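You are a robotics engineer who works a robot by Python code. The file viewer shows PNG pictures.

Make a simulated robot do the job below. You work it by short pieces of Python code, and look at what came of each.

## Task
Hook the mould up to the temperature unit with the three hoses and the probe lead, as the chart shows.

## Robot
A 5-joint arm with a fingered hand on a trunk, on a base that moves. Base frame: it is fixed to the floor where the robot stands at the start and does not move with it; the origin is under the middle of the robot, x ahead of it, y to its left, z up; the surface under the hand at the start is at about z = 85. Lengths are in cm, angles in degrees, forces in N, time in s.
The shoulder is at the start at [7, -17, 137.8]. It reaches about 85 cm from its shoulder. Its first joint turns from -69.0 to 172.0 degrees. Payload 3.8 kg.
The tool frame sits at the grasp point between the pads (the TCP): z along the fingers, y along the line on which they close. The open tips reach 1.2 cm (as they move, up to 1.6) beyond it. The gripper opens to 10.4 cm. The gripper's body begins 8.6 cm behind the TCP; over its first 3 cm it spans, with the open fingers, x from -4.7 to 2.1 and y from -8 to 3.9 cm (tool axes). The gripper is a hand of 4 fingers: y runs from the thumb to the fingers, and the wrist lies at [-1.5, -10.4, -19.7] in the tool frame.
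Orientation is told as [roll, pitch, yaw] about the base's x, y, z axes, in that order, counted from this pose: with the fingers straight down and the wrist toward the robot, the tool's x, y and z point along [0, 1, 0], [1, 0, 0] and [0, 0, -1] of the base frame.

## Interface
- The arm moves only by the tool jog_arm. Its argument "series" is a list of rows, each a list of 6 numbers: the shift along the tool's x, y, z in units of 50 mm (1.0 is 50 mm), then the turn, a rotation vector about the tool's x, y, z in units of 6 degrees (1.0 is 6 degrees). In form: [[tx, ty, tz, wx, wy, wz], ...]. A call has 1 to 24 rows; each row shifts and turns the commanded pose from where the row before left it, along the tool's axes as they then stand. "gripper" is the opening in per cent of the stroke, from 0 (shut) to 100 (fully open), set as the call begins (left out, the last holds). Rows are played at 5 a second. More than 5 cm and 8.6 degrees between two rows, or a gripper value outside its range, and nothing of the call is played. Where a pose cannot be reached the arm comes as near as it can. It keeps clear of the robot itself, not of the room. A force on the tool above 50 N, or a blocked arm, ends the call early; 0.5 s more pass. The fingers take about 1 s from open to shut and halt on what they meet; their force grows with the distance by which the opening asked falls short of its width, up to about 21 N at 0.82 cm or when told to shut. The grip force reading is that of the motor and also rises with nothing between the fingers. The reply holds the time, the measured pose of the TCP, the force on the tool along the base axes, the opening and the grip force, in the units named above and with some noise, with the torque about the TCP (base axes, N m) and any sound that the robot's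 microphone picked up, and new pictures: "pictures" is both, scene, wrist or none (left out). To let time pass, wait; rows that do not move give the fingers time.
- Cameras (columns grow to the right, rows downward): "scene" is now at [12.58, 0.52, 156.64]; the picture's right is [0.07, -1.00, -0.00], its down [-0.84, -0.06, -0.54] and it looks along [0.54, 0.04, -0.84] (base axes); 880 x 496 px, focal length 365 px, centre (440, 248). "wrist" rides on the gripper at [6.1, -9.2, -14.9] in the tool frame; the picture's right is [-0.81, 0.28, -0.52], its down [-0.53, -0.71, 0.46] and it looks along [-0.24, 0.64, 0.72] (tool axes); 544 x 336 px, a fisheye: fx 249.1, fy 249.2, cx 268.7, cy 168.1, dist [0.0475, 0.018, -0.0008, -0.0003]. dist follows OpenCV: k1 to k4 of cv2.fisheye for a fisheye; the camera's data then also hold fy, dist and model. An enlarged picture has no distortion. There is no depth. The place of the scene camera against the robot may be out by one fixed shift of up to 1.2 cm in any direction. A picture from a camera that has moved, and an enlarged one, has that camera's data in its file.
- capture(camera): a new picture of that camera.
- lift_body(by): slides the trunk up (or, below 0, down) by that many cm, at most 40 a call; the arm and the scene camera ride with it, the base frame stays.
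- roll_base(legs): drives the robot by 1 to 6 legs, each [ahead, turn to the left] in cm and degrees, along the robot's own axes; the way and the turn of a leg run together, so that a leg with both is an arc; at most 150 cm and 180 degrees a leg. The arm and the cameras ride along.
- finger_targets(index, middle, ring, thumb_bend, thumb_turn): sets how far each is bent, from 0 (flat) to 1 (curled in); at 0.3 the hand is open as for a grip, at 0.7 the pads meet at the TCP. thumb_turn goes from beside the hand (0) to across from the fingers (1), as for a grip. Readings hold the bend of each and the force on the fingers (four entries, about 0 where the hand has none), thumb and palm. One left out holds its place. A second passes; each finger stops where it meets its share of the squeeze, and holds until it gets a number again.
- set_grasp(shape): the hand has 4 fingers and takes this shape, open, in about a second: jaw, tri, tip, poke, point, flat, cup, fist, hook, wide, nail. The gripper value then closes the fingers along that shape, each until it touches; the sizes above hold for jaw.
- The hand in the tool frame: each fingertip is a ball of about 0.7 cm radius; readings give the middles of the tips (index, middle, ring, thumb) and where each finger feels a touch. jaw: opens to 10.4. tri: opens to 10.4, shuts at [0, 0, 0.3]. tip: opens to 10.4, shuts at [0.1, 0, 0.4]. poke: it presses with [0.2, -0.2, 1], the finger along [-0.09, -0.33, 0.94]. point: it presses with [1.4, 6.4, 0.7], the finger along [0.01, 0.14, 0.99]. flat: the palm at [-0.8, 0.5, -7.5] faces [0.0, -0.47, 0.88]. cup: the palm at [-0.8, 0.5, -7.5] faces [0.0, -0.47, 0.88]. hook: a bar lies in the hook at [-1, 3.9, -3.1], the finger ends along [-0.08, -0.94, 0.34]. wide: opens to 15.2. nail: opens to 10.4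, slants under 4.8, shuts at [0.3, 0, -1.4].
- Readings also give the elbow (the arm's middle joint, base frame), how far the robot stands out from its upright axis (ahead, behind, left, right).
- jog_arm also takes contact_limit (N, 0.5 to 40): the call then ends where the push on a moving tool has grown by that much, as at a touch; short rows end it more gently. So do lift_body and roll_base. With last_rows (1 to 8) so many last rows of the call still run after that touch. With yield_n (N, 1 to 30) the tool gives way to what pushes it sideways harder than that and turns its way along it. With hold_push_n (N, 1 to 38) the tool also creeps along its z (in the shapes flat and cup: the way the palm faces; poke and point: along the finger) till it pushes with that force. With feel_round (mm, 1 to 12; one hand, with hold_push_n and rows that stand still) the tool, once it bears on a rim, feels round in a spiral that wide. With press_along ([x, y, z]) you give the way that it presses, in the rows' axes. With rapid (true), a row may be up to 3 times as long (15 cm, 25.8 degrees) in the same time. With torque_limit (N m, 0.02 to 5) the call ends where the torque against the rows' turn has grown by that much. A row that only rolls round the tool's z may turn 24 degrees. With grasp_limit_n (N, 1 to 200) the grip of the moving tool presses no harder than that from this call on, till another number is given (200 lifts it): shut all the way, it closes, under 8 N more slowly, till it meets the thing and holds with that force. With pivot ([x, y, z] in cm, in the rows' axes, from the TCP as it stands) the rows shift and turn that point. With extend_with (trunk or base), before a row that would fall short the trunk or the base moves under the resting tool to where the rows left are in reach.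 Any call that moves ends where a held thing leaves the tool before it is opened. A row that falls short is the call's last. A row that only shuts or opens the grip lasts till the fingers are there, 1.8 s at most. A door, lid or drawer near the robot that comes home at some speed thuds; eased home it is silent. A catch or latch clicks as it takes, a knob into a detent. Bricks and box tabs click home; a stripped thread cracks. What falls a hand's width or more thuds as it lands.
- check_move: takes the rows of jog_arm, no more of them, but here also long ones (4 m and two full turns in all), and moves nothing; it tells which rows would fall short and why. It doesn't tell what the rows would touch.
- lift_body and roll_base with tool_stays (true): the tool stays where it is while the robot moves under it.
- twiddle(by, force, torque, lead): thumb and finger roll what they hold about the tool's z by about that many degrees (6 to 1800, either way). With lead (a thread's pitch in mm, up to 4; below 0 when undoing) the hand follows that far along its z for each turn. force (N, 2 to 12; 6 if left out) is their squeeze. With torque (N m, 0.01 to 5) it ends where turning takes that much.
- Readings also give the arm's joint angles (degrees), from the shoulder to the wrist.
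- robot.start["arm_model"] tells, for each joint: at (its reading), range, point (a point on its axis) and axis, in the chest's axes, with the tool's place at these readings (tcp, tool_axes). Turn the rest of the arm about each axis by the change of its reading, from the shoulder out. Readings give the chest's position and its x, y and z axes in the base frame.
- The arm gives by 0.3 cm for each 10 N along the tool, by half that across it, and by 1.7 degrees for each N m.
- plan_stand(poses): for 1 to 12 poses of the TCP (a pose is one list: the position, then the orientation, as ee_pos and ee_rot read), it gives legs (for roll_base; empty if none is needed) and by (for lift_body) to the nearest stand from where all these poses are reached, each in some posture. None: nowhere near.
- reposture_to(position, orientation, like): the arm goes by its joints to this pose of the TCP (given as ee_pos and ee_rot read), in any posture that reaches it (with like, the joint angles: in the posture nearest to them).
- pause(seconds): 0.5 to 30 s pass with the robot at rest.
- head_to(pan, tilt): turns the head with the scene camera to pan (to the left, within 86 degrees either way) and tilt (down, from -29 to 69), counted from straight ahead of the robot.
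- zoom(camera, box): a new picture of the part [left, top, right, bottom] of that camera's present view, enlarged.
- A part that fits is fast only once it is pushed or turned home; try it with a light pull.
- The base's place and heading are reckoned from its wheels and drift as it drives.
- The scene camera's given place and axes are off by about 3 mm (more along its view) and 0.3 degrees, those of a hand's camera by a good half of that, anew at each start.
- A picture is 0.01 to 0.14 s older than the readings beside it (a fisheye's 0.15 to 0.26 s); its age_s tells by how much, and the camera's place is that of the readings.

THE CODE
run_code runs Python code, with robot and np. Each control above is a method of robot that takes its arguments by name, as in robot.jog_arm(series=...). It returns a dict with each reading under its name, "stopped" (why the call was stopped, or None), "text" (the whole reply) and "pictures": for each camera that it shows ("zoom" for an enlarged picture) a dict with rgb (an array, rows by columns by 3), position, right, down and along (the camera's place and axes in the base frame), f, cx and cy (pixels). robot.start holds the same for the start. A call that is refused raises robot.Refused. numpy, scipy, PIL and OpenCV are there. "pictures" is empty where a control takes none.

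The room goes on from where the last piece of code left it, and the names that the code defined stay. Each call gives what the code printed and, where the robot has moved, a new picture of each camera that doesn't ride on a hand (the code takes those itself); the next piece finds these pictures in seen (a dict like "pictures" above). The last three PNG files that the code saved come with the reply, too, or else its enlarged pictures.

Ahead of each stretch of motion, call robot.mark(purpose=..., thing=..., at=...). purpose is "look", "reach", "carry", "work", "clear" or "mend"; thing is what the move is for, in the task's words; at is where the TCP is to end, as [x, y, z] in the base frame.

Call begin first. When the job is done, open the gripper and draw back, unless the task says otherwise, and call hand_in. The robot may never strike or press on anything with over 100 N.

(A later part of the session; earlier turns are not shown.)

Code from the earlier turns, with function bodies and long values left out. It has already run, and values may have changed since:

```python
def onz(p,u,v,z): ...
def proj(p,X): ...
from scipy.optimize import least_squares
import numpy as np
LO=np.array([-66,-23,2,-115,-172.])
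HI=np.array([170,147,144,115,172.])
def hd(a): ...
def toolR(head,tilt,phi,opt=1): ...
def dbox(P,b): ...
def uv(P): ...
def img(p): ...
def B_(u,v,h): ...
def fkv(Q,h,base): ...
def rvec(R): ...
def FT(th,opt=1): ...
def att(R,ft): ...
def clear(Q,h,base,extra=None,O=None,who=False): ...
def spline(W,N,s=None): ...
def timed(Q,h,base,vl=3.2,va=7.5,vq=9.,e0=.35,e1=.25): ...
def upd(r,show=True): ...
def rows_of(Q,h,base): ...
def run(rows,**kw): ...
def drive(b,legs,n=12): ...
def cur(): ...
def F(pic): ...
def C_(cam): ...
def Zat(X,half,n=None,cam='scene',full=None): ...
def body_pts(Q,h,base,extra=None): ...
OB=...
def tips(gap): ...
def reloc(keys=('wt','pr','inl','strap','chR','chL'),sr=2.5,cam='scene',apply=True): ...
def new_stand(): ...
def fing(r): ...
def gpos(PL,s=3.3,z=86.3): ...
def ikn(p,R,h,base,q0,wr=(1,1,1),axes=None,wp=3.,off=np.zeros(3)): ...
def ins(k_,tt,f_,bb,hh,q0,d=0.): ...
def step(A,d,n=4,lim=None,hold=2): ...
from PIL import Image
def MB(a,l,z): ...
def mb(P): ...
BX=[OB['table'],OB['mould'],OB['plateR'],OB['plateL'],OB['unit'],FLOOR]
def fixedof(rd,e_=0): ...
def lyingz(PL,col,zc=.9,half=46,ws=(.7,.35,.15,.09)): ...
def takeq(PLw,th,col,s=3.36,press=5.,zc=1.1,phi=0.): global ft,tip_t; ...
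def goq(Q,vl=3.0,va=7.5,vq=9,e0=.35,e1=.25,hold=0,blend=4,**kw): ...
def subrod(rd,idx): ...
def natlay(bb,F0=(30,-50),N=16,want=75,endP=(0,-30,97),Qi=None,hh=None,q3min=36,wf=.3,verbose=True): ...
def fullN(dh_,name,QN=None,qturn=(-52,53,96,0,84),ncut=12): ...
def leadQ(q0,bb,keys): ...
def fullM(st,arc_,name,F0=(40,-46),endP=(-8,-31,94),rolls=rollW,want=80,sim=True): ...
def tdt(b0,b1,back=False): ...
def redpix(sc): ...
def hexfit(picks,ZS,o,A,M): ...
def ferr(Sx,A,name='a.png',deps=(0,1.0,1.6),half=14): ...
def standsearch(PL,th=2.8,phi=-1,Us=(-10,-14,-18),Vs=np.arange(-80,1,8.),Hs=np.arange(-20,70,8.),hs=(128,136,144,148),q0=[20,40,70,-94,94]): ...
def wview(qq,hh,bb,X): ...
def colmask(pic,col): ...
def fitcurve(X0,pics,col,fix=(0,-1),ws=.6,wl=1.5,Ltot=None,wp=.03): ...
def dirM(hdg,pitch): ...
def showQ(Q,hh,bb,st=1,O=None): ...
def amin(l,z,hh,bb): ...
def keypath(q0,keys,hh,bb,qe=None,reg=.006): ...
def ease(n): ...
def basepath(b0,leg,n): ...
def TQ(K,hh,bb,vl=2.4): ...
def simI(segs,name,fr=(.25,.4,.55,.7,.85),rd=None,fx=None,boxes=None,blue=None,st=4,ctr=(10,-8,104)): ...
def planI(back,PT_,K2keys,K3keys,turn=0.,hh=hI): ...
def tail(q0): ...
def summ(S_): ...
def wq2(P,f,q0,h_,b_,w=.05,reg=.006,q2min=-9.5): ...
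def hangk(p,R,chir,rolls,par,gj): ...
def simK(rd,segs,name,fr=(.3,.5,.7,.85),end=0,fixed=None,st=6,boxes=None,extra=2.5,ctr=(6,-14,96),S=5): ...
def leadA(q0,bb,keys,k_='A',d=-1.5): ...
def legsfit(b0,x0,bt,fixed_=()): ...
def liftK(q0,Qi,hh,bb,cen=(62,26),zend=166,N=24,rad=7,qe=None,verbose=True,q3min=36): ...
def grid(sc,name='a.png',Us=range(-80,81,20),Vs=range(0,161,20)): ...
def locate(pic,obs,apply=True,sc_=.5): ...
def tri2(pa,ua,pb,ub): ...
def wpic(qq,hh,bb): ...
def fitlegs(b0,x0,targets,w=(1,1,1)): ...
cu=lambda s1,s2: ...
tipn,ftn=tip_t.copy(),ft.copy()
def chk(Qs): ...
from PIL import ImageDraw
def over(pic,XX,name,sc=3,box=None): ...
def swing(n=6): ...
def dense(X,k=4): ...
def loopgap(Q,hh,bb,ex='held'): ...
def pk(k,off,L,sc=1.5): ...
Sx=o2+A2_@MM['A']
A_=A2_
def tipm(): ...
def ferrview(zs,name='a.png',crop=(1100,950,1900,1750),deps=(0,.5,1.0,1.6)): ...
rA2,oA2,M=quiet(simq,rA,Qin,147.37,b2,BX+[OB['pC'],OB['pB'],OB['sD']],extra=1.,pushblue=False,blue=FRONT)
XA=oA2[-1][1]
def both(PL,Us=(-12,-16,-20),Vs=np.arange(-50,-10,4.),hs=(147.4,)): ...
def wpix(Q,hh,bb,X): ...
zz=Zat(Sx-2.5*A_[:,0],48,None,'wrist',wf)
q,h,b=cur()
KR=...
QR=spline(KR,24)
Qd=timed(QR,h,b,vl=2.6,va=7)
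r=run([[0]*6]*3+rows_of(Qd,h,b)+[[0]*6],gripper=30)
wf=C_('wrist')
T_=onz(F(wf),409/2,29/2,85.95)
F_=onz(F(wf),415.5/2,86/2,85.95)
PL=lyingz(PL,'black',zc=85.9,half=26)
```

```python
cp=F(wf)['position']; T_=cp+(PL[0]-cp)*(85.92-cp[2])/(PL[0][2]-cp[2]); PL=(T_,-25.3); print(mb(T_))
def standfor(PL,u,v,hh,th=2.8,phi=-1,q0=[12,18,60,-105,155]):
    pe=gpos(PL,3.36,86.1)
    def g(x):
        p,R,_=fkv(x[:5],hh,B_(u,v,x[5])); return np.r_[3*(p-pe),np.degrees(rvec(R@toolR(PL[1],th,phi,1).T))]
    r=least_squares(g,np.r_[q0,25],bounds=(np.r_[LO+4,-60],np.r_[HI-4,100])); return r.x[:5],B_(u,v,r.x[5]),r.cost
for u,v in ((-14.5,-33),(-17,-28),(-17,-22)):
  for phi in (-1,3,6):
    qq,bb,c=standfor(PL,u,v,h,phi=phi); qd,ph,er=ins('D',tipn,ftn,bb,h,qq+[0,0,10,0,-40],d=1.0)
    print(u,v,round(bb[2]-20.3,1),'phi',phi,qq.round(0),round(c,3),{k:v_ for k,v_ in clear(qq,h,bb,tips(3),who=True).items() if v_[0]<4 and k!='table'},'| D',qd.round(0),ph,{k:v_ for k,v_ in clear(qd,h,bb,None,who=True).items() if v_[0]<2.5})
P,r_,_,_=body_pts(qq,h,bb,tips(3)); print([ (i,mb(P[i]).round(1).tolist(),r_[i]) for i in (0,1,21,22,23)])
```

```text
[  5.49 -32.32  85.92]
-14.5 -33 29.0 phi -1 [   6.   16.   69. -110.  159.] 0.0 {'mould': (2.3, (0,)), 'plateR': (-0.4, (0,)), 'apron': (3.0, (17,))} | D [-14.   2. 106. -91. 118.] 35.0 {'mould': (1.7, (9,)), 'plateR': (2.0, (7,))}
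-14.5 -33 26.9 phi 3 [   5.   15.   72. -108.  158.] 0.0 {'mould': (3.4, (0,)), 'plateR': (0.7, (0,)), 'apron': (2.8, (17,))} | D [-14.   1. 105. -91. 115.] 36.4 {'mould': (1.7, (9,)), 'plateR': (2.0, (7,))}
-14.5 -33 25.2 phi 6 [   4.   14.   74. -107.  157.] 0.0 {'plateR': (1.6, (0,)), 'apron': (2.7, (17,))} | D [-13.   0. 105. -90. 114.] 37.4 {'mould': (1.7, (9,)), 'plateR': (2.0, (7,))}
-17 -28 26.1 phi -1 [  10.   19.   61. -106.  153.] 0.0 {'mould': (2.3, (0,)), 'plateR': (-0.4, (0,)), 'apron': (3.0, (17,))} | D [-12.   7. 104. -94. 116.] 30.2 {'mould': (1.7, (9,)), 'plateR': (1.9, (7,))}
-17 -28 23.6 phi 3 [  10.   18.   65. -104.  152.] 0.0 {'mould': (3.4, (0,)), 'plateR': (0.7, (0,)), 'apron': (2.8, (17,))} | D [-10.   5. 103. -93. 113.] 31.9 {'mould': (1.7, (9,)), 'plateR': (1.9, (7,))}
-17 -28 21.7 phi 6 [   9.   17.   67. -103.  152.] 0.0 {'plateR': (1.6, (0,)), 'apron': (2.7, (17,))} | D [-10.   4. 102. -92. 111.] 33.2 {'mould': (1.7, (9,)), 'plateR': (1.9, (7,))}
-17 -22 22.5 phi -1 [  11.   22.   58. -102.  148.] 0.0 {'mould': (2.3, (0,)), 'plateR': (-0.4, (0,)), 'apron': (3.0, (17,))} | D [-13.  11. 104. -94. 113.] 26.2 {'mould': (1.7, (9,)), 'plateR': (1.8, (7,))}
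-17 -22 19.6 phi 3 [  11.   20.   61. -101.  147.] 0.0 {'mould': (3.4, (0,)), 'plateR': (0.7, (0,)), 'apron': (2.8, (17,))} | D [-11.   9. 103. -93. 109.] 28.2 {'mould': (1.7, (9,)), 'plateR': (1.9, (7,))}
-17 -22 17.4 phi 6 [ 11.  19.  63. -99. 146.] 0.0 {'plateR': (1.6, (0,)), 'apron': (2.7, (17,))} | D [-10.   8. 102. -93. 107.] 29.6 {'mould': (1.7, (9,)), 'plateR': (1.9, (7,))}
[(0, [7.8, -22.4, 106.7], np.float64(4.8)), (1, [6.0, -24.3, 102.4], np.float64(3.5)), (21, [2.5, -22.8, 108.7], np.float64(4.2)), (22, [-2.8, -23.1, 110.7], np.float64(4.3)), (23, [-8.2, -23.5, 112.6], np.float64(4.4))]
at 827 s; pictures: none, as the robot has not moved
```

```python
q,h,b=cur(); print(uv(b),b[2]-20.3)
def arcstand(c,phi=4):
    t=-44.
    for i in range(6):
        bb=drive(b,[[c,t]],1)[-1]; qq,b3,_=standfor(PL,*uv(bb),h,phi=phi); t+=b3[2]-bb[2]
    return t,qq,b3
for c in (8,10,12,14):
    t,qq,b3=arcstand(c); Pb=drive(b,[[c,t]],8); qd,ph,er=ins('D',tipn,ftn,b3,h,qq+[0,0,10,0,-40],d=1.0)
    print(c,round(t,1),uv(b3).round(1),round(b3[2]-20.3,1),qq.round(0),'D',qd.round(0),ph,min(min(g[0][0] for g in loopgap(q,h,x,tips(3.1))) for x in Pb),min(clear(q,h,x,tips(3.1)) for x in Pb).round(1),mb(fkv(q,h,b3)[0]).round(0))
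t,qg,b3=arcstand(11)
def leadD(q0,bb,keys,d=-2.):
    KQ=[np.array(q0,float)]
    for P_,hg,pt,w_ in keys: KQ.append(wq2(MB(*P_),dirM(hg,pt),KQ[-1],h,bb,w=w_,reg=.004))
    return KQ+[ins('D',tipn,ftn,bb,h,KQ[-1],d=d)[0]]
keysD=[((2.6,-29.6,88),-47,2,.15),((-1,-28,89.8),-36,3,.1),((-5.5,-22.5,90.5),-20,2,.1),((-7.2,-16,90.2),-6,1,.12)]
KD=leadD(qg,b3,keysD); showQ(KD,h,b3)
```

```text
[-22.15 -42.01] 70.19615113374029
8 -41.5 [-17.1 -36.1] 28.7 [  10.   14.   67. -107.  159.] D [ -8.   1. 101. -91. 117.] 37.0 9.7 6.4 [-11. -29.  98.]
10 -42.6 [-15.7 -34.6] 27.6 [   7.   14.   70. -108.  159.] D [-11.   1. 103. -91. 116.] 37.0 9.6 6.2 [-10. -28.  98.]
12 -43.7 [-14.4 -33.3] 26.5 [   5.   14.   73. -108.  158.] D [-14.   1. 105. -91. 115.] 36.9 9.5 6.0 [ -9. -27.  98.]
14 -44.8 [-13.  -31.9] 25.4 [   2.   15.   76. -108.  158.] D [-16.   1. 107. -90. 114.] 36.9 9.1 5.8 [ -8. -26.  98.]
[   6   14   72 -108  158] [  3.3 -29.8  86.1] hdgM -48 pitch 1 phi 4 {'table': -0.2, 'plateR': 1.0}
[  -1   15   84 -108  159] [  2.6 -29.6  87.9] hdgM -46 pitch 4 phi 9 {'table': 1.4}
[ -11   14  100 -107  152] [ -1.  -28.   89.8] hdgM -36 pitch 3 phi 15 {}
[-22   9 113 -95 139] [ -5.5 -22.5  90.5] hdgM -20 pitch 2 phi 28 {}
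[-23   2 113 -89 122] [ -7.2 -16.   90.2] hdgM -6 pitch 1 phi 36 {}
[-17  -1 108 -89 115] [ -5.5 -12.3  89.6] hdgM 0 pitch 0 phi 38 {'sD': 2.0}
at 827 s; pictures: none, as the robot has not moved
```

```python
QDd=timed(spline(KD,30),h,b3,vl=2.,va=6); Qi=spline([KD[-1],ins('D',tipn,ftn,b3,h,KD[-1],d=1.0)[0]],8); print(len(QDd))
BXD=BX+[OB['pC'],OB['pB']]
for j,v in enumerate((7,8,3)):
    rd=subrod(rA2,[v,v]); rd.k=rd.k*np.array([1,1.25])[None,:,None]
    rD,oD,M=simK(rd,[(np.repeat(qg[None],3,0),h,b3),(QDd,h,b3),(Qi,h,b3)],'abc'[j]+'.png',end=1,fixed=fixedof(rd,0),boxes=BXD,extra=1.5,ctr=(-4,-12,88),S=7,fr=(.25,.45,.6,.75),st=5)
```

```text
16
t1.0 [  3. -30.  87.] pitch 0.2..0.7 yaw 0.2..0.4 pull 0.1
t2.0 [ -3. -26.  90.] pitch 0.9..1.2 yaw 0.0..0.6 pull 0.2
t3.0 [ -7. -17.  90.] pitch 0.5..1.1 yaw -0.6..-0.1 pull 0.4
t4.0 [ -6. -12.  90.] pitch 0.0..0.7 yaw -0.9..-0.3 pull 0.4
t5.0 [ -3. -12.  90.] pitch -0.1..0.4 yaw -1.2..-0.6 pull 0.5
t6.0 [ -3. -12.  90.] pitch -0.3..0.1 yaw -1.3..-0.8 pull 0.5
t6.7 [ -3. -12.  90.] pitch -0.3..0.1 yaw -1.3..-0.7 pull 0.5
other plug [((-4, 6, 90), 0), ((-4, 6, 90), 0)]
knee [[1, -6, 86], [0, -7, 87]]
t1.0 [  3. -30.  87.] pitch 0.2..0.9 yaw 0.3..0.4 pull 0.2
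t2.0 [ -3. -26.  90.] pitch 1.2..1.5 yaw -0.4..0.5 pull 0.4
t3.0 [ -7. -17.  90.] pitch 0.8..1.1 yaw -0.5..0.1 pull 0.5
t4.0 [ -6. -12.  90.] pitch 0.9..1.2 yaw 0.0..0.5 pull 0.5
t5.0 [ -3. -12.  90.] pitch 0.2..1.0 yaw -0.6..0.4 pull 0.6
t6.0 [ -3. -12.  90.] pitch 0.0..0.2 yaw -0.7..-0.7 pull 0.7
t6.7 [ -3. -12.  90.] pitch 0.1..0.2 yaw -0.7..-0.7 pull 0.6
other plug [((-4, 6, 90), 0), ((-4, 6, 90), 0)]
knee [[1, -6, 86], [1, -6, 86]]
t1.0 [  3. -30.  87.] pitch 0.2..0.7 yaw 0.2..0.4 pull 0.1
t2.0 [ -3. -26.  90.] pitch 0.9..1.2 yaw -0.1..0.5 pull 0.3
t3.0 [ -7. -17.  90.] pitch 0.5..0.8 yaw -0.4..-0.2 pull 0.4
t4.0 [ -6. -12.  90.] pitch 0.6..0.9 yaw -0.2..0.0 pull 0.4
t5.0 [ -3. -12.  90.] pitch 0.4..0.9 yaw -0.5..0.0 pull 0.4
t6.0 [ -3. -12.  90.] pitch 0.2..0.3 yaw -0.6..-0.6 pull 0.4
t6.7 [ -3. -12.  90.] pitch 0.2..0.3 yaw -0.6..-0.6 pull 0.4
other plug [((-4, 6, 90), 0), ((-4, 6, 90), 0)]
knee [[1, -7, 86], [1, -7, 86]]
at 827 s; pictures: a.png, b.png, c.png
```

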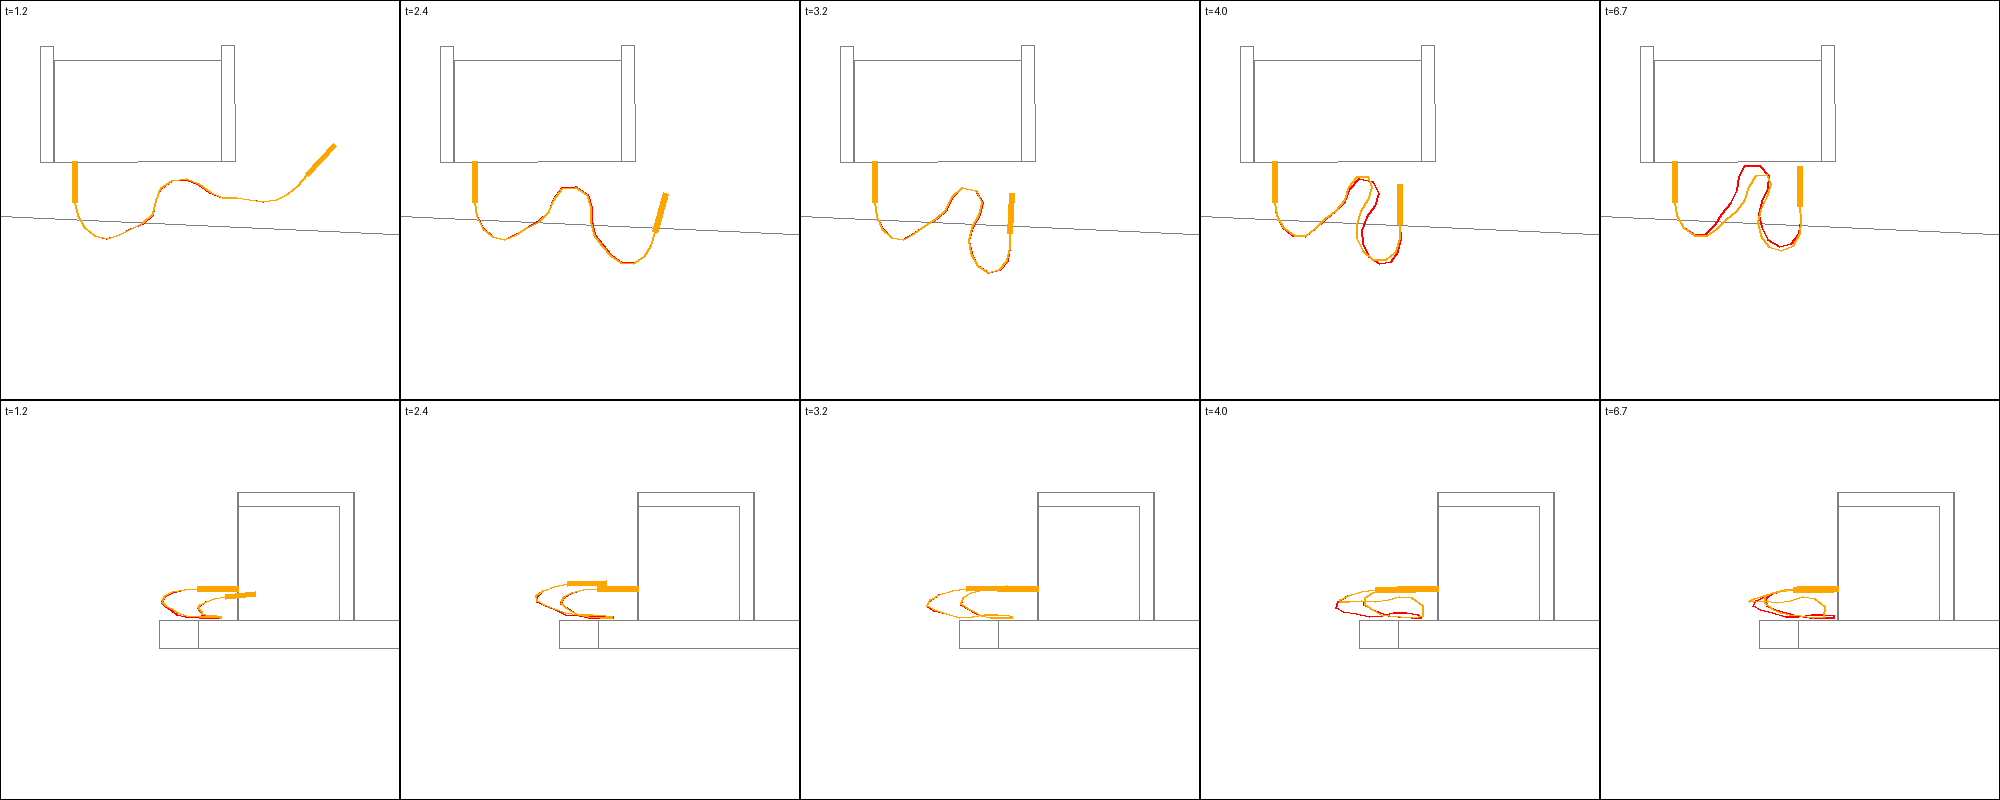

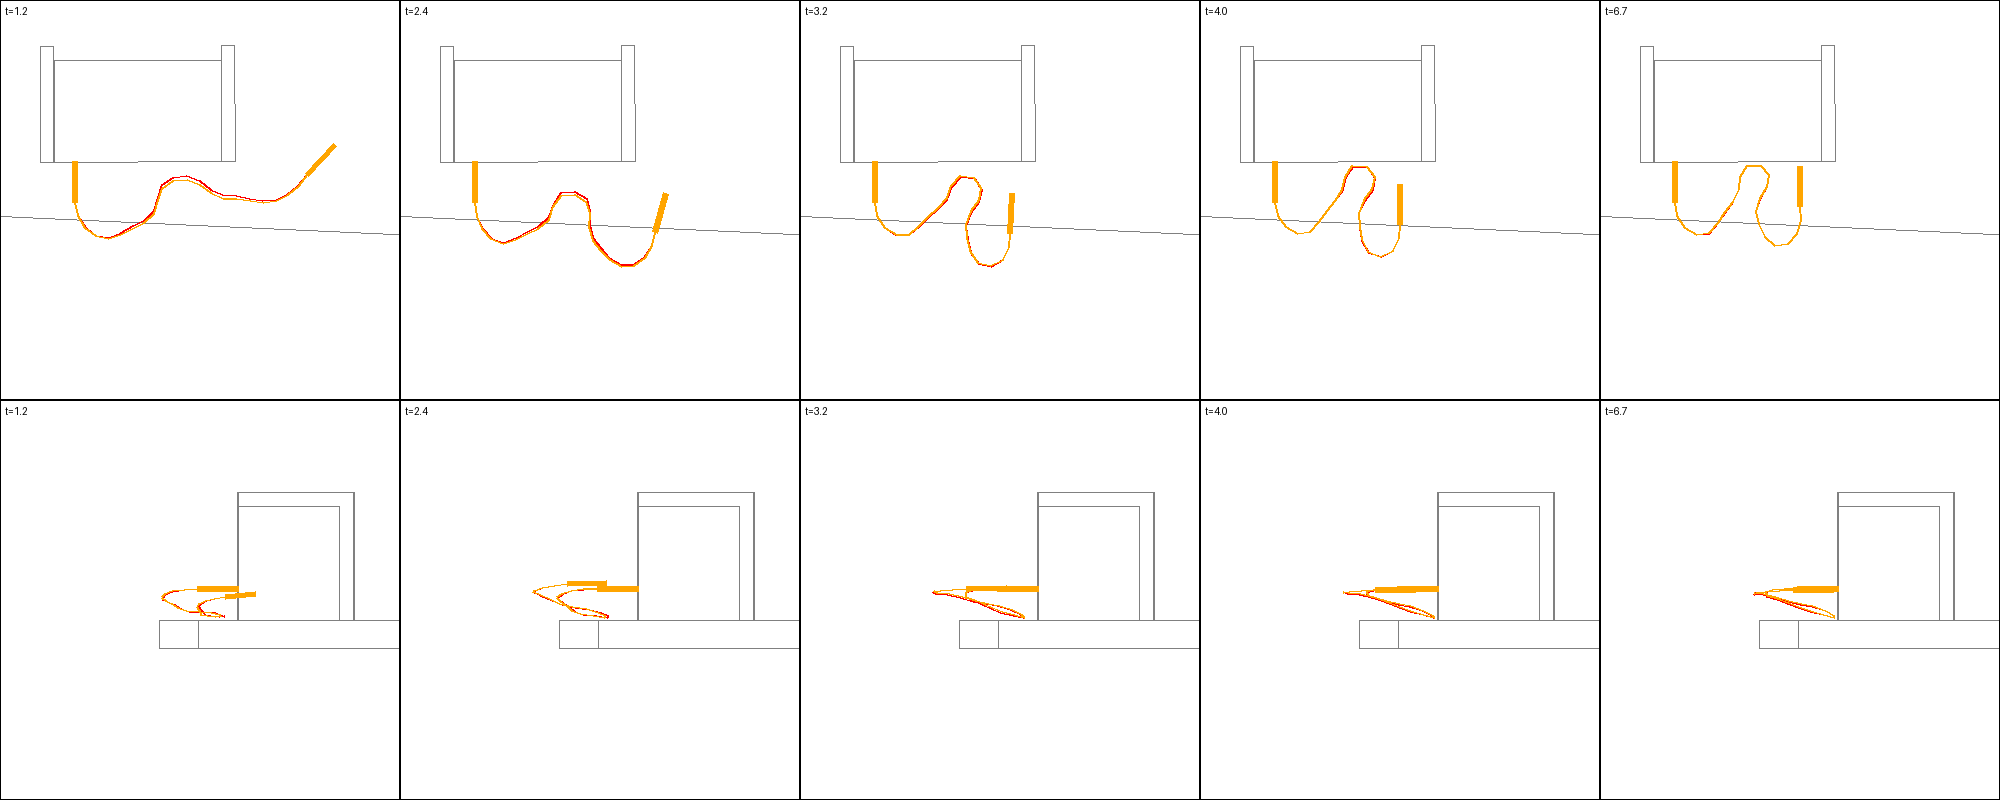

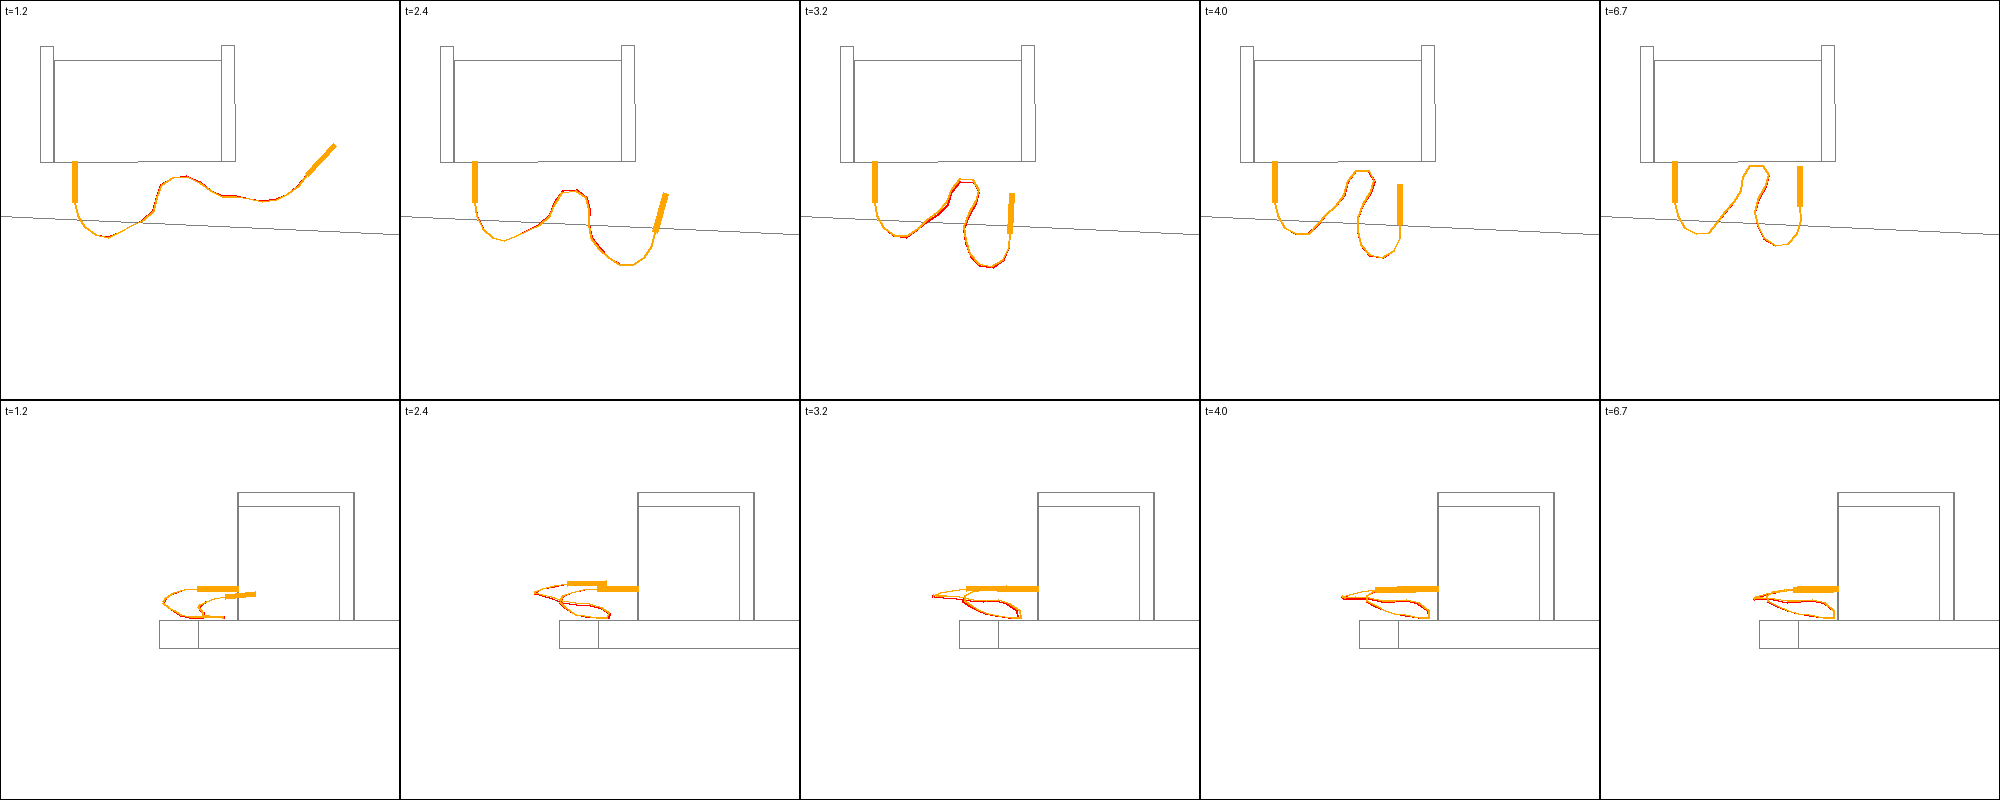

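```python
print(t)
robot.mark(purpose='reach',thing='black hose',at=[float(x) for x in gpos(PL,3.36,86.1)])
r=upd(robot.roll_base(legs=[[11,float(round(t,1))]])); new_stand(); reloc(sr=4); q,h,b=cur(); print(uv(b),b[2]-20.3,h,'wanted',uv(b3),b3[2]-20.3)
wf=C_('wrist'); img(wf).resize((1088,672),Image.LANCZOS).save('w.png')
PL2=lyingz(PL,'black',zc=85.9,half=30); cp=F(wf)['position']; print(mb(PL2[0]),mb(cp+(PL2[0]-cp)*(85.92-cp[2])/(PL2[0][2]-cp[2]))); Image.open('a.png').save('a.png')
```

```text
-43.12424077407188
t 829.4 stop None pos [31.42, -34.11, 97.66] rot [8.8, 24.3, -98.5] F [0.5, -0.1, 0.1] gap 3.17 gf 0.0 q [ -30.8   13.3  131.5 -109.4  162.4] base [ -2.02 -36.03  53.37] h 147.44
   wt 0.87 1.4 -0.32;   pr 0.94 1.4 -0.44;   inl 0.98 1.24 -0.12;   strap 0.7 0.76 0.04;   chR 0.95 1.16 -0.24;
 drift [-0.08 -0.99 -5.93] res 0.05 5
[-14.82 -33.99] 27.143175899576182 147.44 wanted [-15.05 -33.94] 27.071910359668404
  edges {'sil': 37, 'band': 47, 'tip': 0} med res 0.003 cm sd depth 0.048
plug [ 48.   -36.67  84.7 ] -24.7 0.015 cam-fk [0.26 0.12 0.  ] in tool [13.05  0.17 16.39]
[  6.27 -32.21  84.7 ] [  5.82 -32.05  85.92]
at 829 s; pictures: scene, w.png, a.png
```

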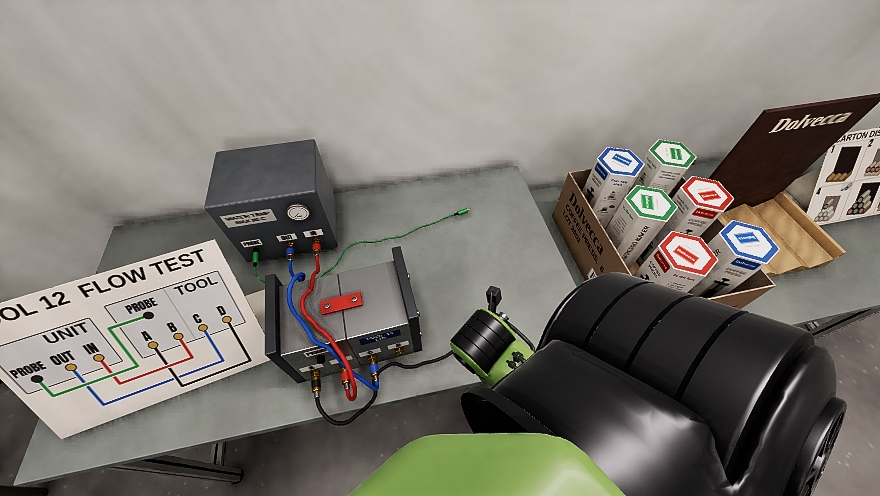

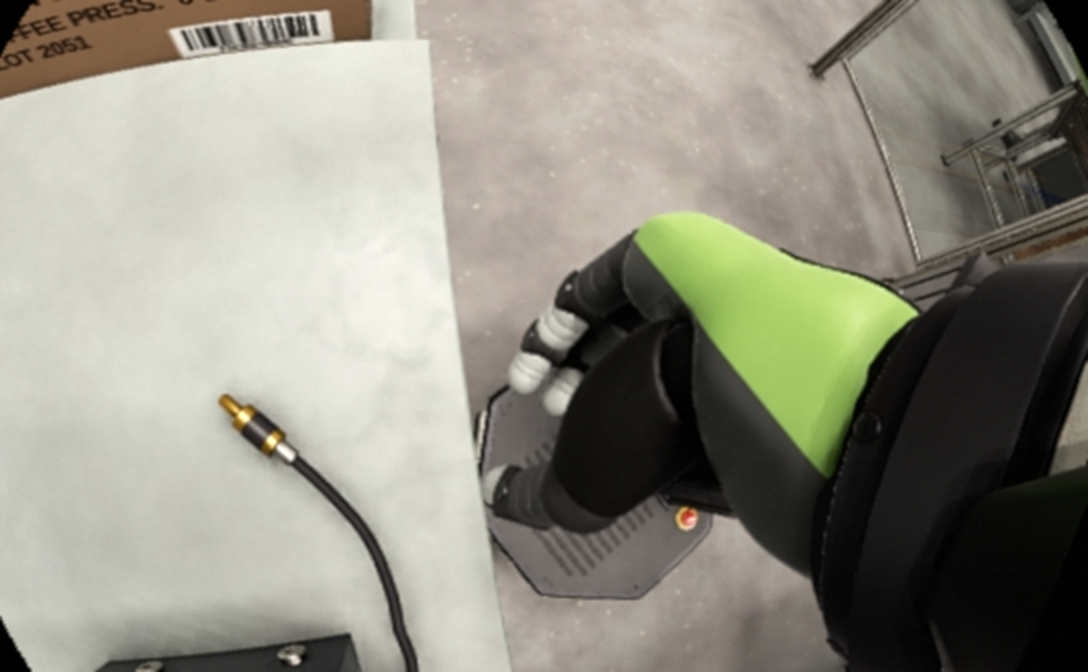

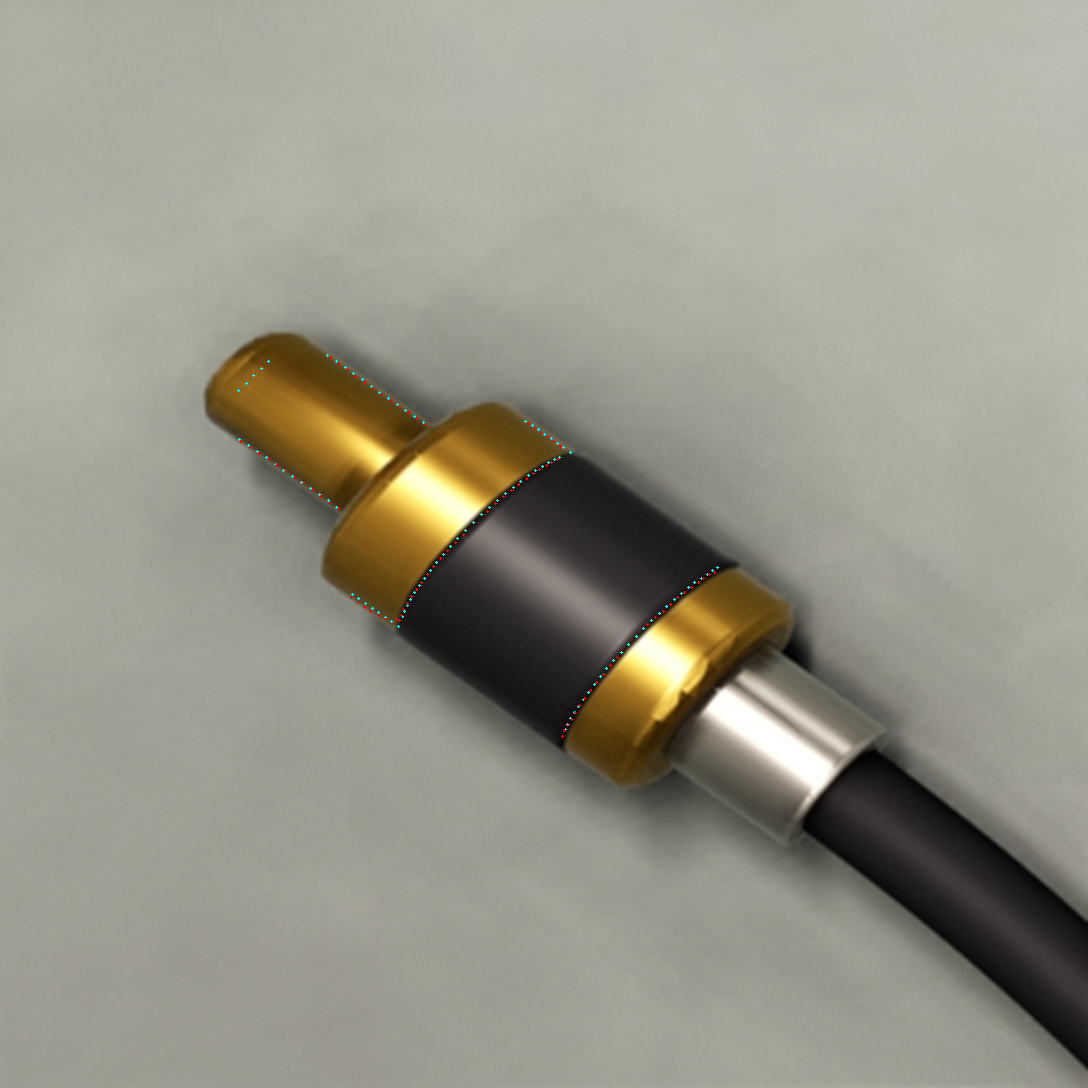

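```python
PL=(cp+(PL2[0]-cp)*(85.92-cp[2])/(PL2[0][2]-cp[2]),-24.8); pe=gpos(PL,3.36,86.1)
qg=ikn(pe,toolR(PL[1],3,4,1),h,b,qg)
qh=wq2(pe+[0,0,3.2],hd(PL[1])*np.cos(.05)+[0,0,.05],qg,h,b,w=.15); showQ([qg,qh],h,b)
qm=wq2(pe+[-3,1.2,7.5],hd(PL[1]-4)*np.cos(.1)+[0,0,.1],qh,h,b,w=.03)
Q=spline([q,qm,qh],16); showQ(Q[::3],h,b); print(chk(Q))
robot.mark(purpose='reach',thing='black hose',at=[float(x) for x in pe])
r=goq(Q,vl=2.4,hold=1,gripper=31); fing(r)
PL2=lyingz(PL,'black',zc=85.9); cp=F(C_('wrist'))['position']; PL=(cp+(PL2[0]-cp)*(85.92-cp[2])/(PL2[0][2]-cp[2]),PL2[1]); print(mb(PL2[0]),mb(PL[0]),PL[1])
zs=Zat(MB(6,-20,104),28,'b.png'); Image.open('a.png').save('a.png')
```

```text
[   6   14   72 -108  158] [  3.6 -29.6  86.1] hdgM -48 pitch 1 phi 4 {'table': -0.2, 'plateR': 0.9}
[  -2   15   89 -108  161] [  3.6 -29.5  89.2] hdgM -46 pitch 6 phi 12 {}
[ -31   13  132 -109  162] [ -9.5 -27.4  97.7] hdgM -40 pitch 7 phi 24 {}
[ -23   14  124 -109  165] [ -5.1 -27.1  96.1] hdgM -44 pitch 8 phi 25 {}
[ -17   14  116 -108  167] [ -1.2 -27.   94.8] hdgM -48 pitch 10 phi 24 {}
[ -11   15  107 -108  167] [  1.7 -27.4  93.2] hdgM -49 pitch 10 phi 22 {}
[  -6   15   98 -108  164] [  3.1 -28.3  91.2] hdgM -48 pitch 9 phi 18 {}
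[  -2   15   89 -108  161] [  3.6 -29.5  89.2] hdgM -46 pitch 6 phi 12 {}
every row is in reach
t 832.0 stop None pos [43.72, -29.63, 89.16] rot [7.8, 11.8, -106.3] F [0.3, 0.3, 0.2] gap 3.18 gf 0.1 q [  -2.1   15.4   89.  -108.3  160.6] base [ -2.06 -36.08  53.38] h 147.44
    ["joints allow a turn about the tool's z of: [0.0, 0.0]"]
   tips [[0.76, 2.28, 0.41], [-0.93, 2.39, 0.31], [-2.48, -0.7, -5.62], [-0.02, -2.42, 0.25]] ff [0.0, 0.0, 0.1, 0.1, 0.0, 0.1] bend [0.58, 0.58, 0.95, 0.58, 1.0]
  edges {'sil': 40, 'band': 50, 'tip': 5} med res 0.005 cm sd depth 0.032
plug [ 47.35 -36.92  85.9 ] -23.5 0.082 cam-fk [-0.02  0.16 -0.14] in tool [3.21 0.92 3.5 ]
[  5.81 -32.34  86.05] [  5.79 -32.36  85.92] -23.512215544511726
at 832 s; pictures: scene, b.png, a.png
```

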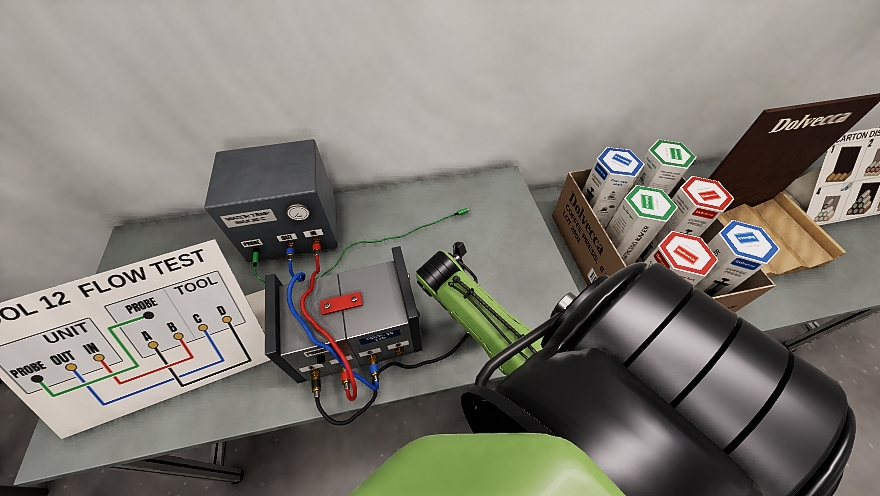

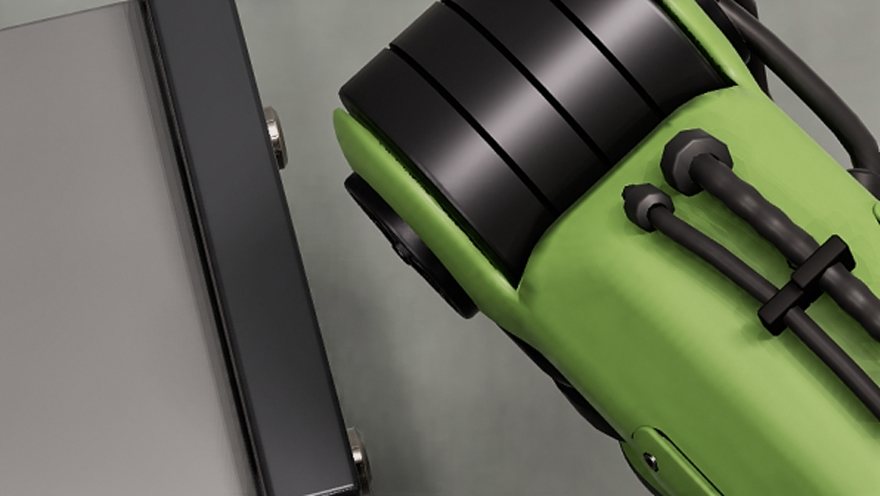

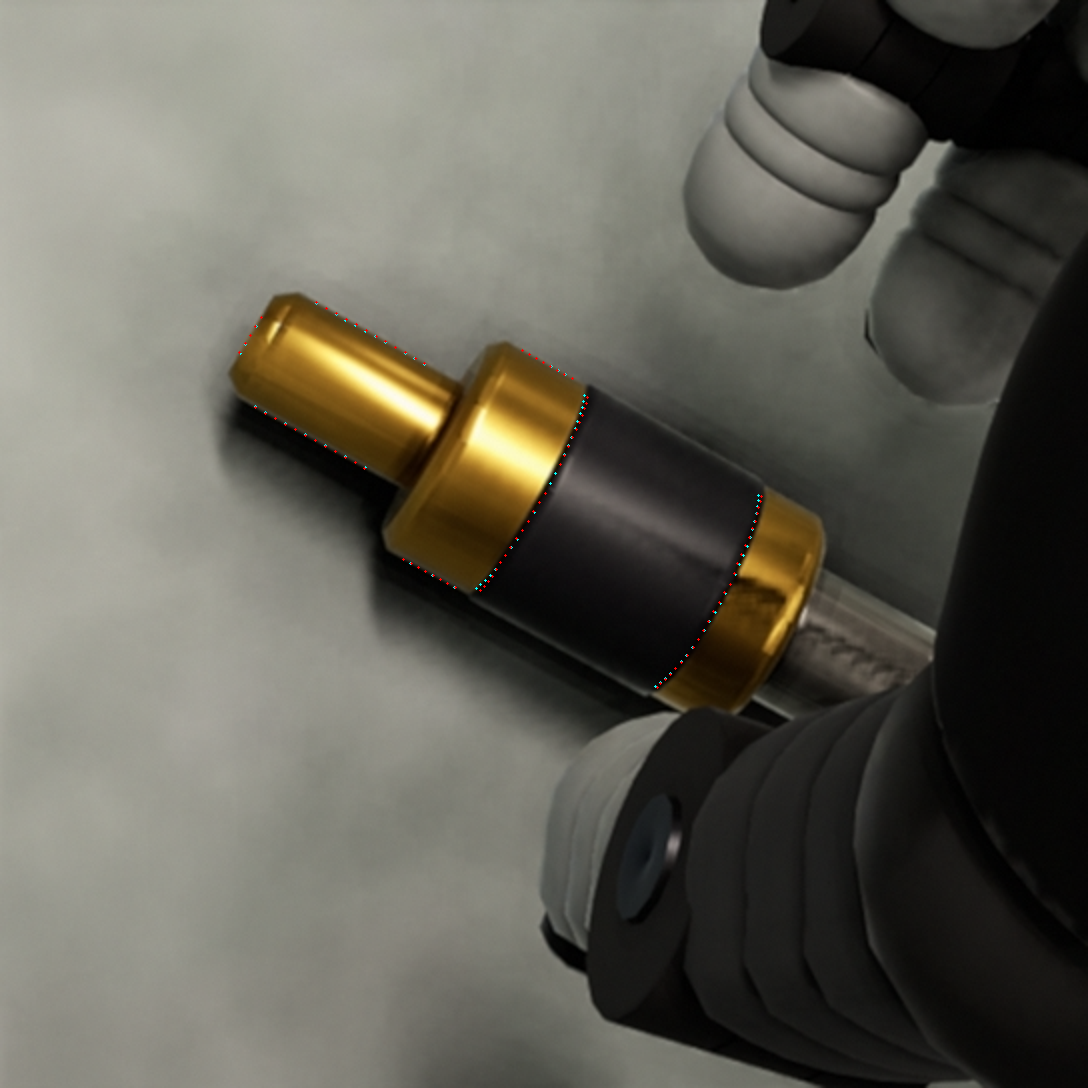

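```python
q,h,b=cur(); p,R,k=fkv(q,h,b); print(k.keys(),mb(k['W']),mb(k['El'])); ax=np.cross(k['El']-k['Sh'],k['W']-k['El']); ax/=np.linalg.norm(ax); print('axis',mb(k['W']+ax)-mb(k['W']))
zs=Zat(k['W'],36); s_=img(zs).resize((1760,992),Image.BICUBIC); d_=ImageDraw.Draw(s_)
e1=(k['W']-k['El']); e1/=np.linalg.norm(e1); e2=np.cross(ax,e1)
for s,col in ((-3.2,'red'),(0,'yellow'),(3.2,'cyan')):
    d_.line([tuple(proj(F(zs),k['W']+s*ax+3.2*(np.cos(a)*e1+np.sin(a)*e2))[0]*2) for a in np.radians(np.arange(0,361,10))],fill=col)
    u_,v_=proj(F(zs),k['W']+s*ax)[0]*2; d_.ellipse([u_-4,v_-4,u_+4,v_+4],fill=col)
c,Rr,hs=OB['plateR']; C4=[c+Rr@(hs*[sx,sy,1]) for sx,sy in ((-1,-1),(1,-1),(1,1),(-1,1),(-1,-1))]; d_.line([tuple(proj(F(zs),x)[0]*2) for x in C4],fill='magenta'); print([mb(x).round(1) for x in C4])
s_.save('b.png')
```

```text
dict_keys(['Sh', 'El', 'W']) [  4.95 -22.15 110.26] [-21.05 -33.01 114.63]
axis [ 0.41 -0.87  0.27]
[array([  1.5, -17. , 103.4]), array([ 18.1, -17. , 103.4]), array([ 18.1, -15.1, 103.4]), array([  1.5, -15.1, 103.4]), array([  1.5, -17. , 103.4])]
at 832 s; pictures: b.png
```

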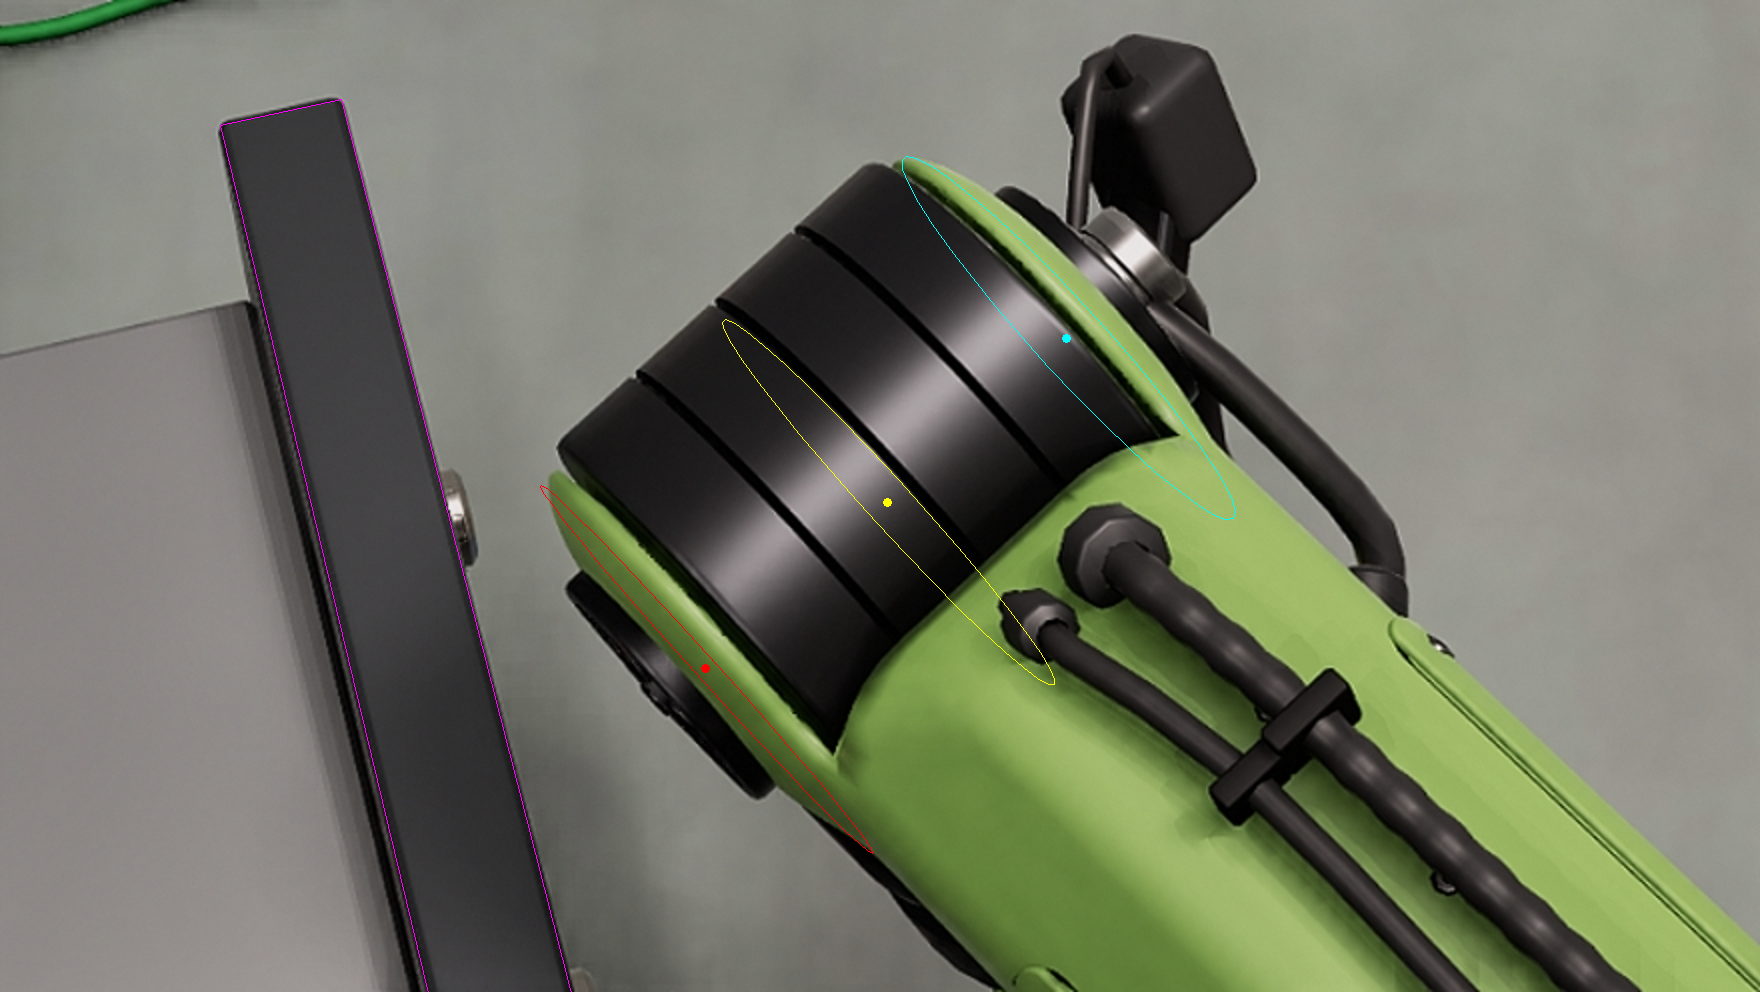

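```python
def drumgap(Q,hh,bb,keys=('plateR','mould')):
    p,R,k=fkv(Q,hh,bb); ax=np.cross(k['El']-k['Sh'],k['W']-k['El']); ax/=np.linalg.norm(ax); e1=k['W']-k['El']; e1/=np.linalg.norm(e1); e2=np.cross(ax,e1)
    P=np.array([k['W']-t*e1+s*ax+r_*(np.cos(a)*e1+np.sin(a)*e2) for s,r_,ts in ((3.35,3.25,(0,2,4,6,8)),(-3.35,3.25,(0,2,4,6,8)),(4.2,1.9,(0,)),(-4.2,1.9,(0,)),(0,3.25,(0,4,8))) for t in ts for a in np.radians(np.arange(0,360,10))])
    return {kk:round(float(dbox(P,OB[kk]).min()),2) for kk in keys},mb(k['W']).round(1)
pe=gpos(PL,3.36,86.1)
for phi in (4,6,8):
    qq=ikn(pe,toolR(PL[1],3,phi,1),h,b,qg); R=fkv(qq,h,b)[1]; print(phi,qq.round(0),att(R,FT(3)),drumgap(qq,h,b),drumgap(ikn(pe-[0,0,.5],R,h,b,qq),h,b))
```

```text
4 [   5.   15.   73. -108.  157.] [-23.8  -0.5   4.4] ({'plateR': 1.43, 'mould': 4.18}, array([  8.3, -22.2, 106.5])) ({'plateR': 1.21, 'mould': 3.9}, array([  8.4, -22.2, 106. ]))
6 [   4.   15.   74. -107.  157.] [-23.4   0.2   5.8] ({'plateR': 1.55, 'mould': 4.31}, array([  7.7, -22.2, 106.7])) ({'plateR': 1.37, 'mould': 4.09}, array([  7.7, -22.3, 106.2]))
8 [   3.   15.   76. -106.  158.] [-23.1   1.    7.3] ({'plateR': 1.67, 'mould': 4.44}, array([  7.1, -22.3, 106.8])) ({'plateR': 1.55, 'mould': 4.27}, array([  7.1, -22.4, 106.3]))
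at 832 s; pictures: none, as the robot has not moved
```

```python
PL=(PL[0],-24.0)
dn=takeq(PL,3,'black',s=3.36,press=3,zc=86.1,phi=3.5); Image.open('b.png').save('b.png'); print(drumgap(*cur()))
```

```text
qg [   6.   14.   72. -108.  157.] [-24.3  -0.6   3.9] z0 3.0787037381793283
t 834.3 stop stopped in row 7: the force on the tool changed by as much as was asked; the commanded pose now lies on the row's line, as far along as the tool got pos [44.15, -30.21, 86.43] rot [2.5, 3.9, -108.4] F [1.3, 0.6, 1.5] gap 3.18 gf 0.1 q [   5.6   14.6   72.5 -108.5  157.4] base [ -2.07 -36.07  53.38] h 147.43
    ['touch: [-, [-1.23, 2.07, 1.22], -, -]', "joints allow a turn about the tool's z of: [0.0, 0.0]", "stopped in row 7: the force on the tool changed by as much as was asked; the commanded pose now lies on the row's line, as far along as the tool got"]
   tips [[0.76, 2.28, 0.41], [-0.93, 2.39, 0.31], [-2.48, -0.7, -5.62], [-0.02, -2.42, 0.25]] ff [0.0, 1.4, 0.0, 0.1, 0.0, 0.0] bend [0.58, 0.58, 0.95, 0.58, 1.0]
t 835.7 stop None pos [44.17, -30.18, 86.43] rot [2.5, 3.8, -108.5] F [1.2, 1.3, 4.1] gap 3.22 gf 0.1 q [   5.7   14.6   72.4 -108.5  157.3] base [ -2.1  -36.04  53.38] h 147.57
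    ['mean force: [0.25, 0.26, 2.52]', 'touch: [-, [-1.33, 2.19, 1.26], -, -]', "joints allow a turn about the tool's z of: [0.0, 0.0]"]
   tips [[0.76, 2.28, 0.41], [-0.93, 2.39, 0.31], [-2.48, -0.7, -5.62], [-0.02, -2.42, 0.25]] ff [0.0, 3.1, 0.0, 0.1, 0.0, 0.1] bend [0.58, 0.58, 0.95, 0.58, 1.0]
  edges {'sil': 40, 'band': 52, 'tip': 5} med res 0.004 cm sd depth 0.042
plug in tool [ 3.25 -0.16  0.49] [-0.3 -1.6] z 85.9808724519686 att [-22.9   2.9   3.9]
  seat: tip z minus axis z (index, middle, thumb) [-0.09 -0.2  -0.25] distance [2.37 2.43 2.37] s [2.56 4.25 3.2 ]
({'plateR': 1.51, 'mould': 4.28}, array([  8.6, -22.1, 106.8]))
at 836 s; pictures: scene, b.png
```

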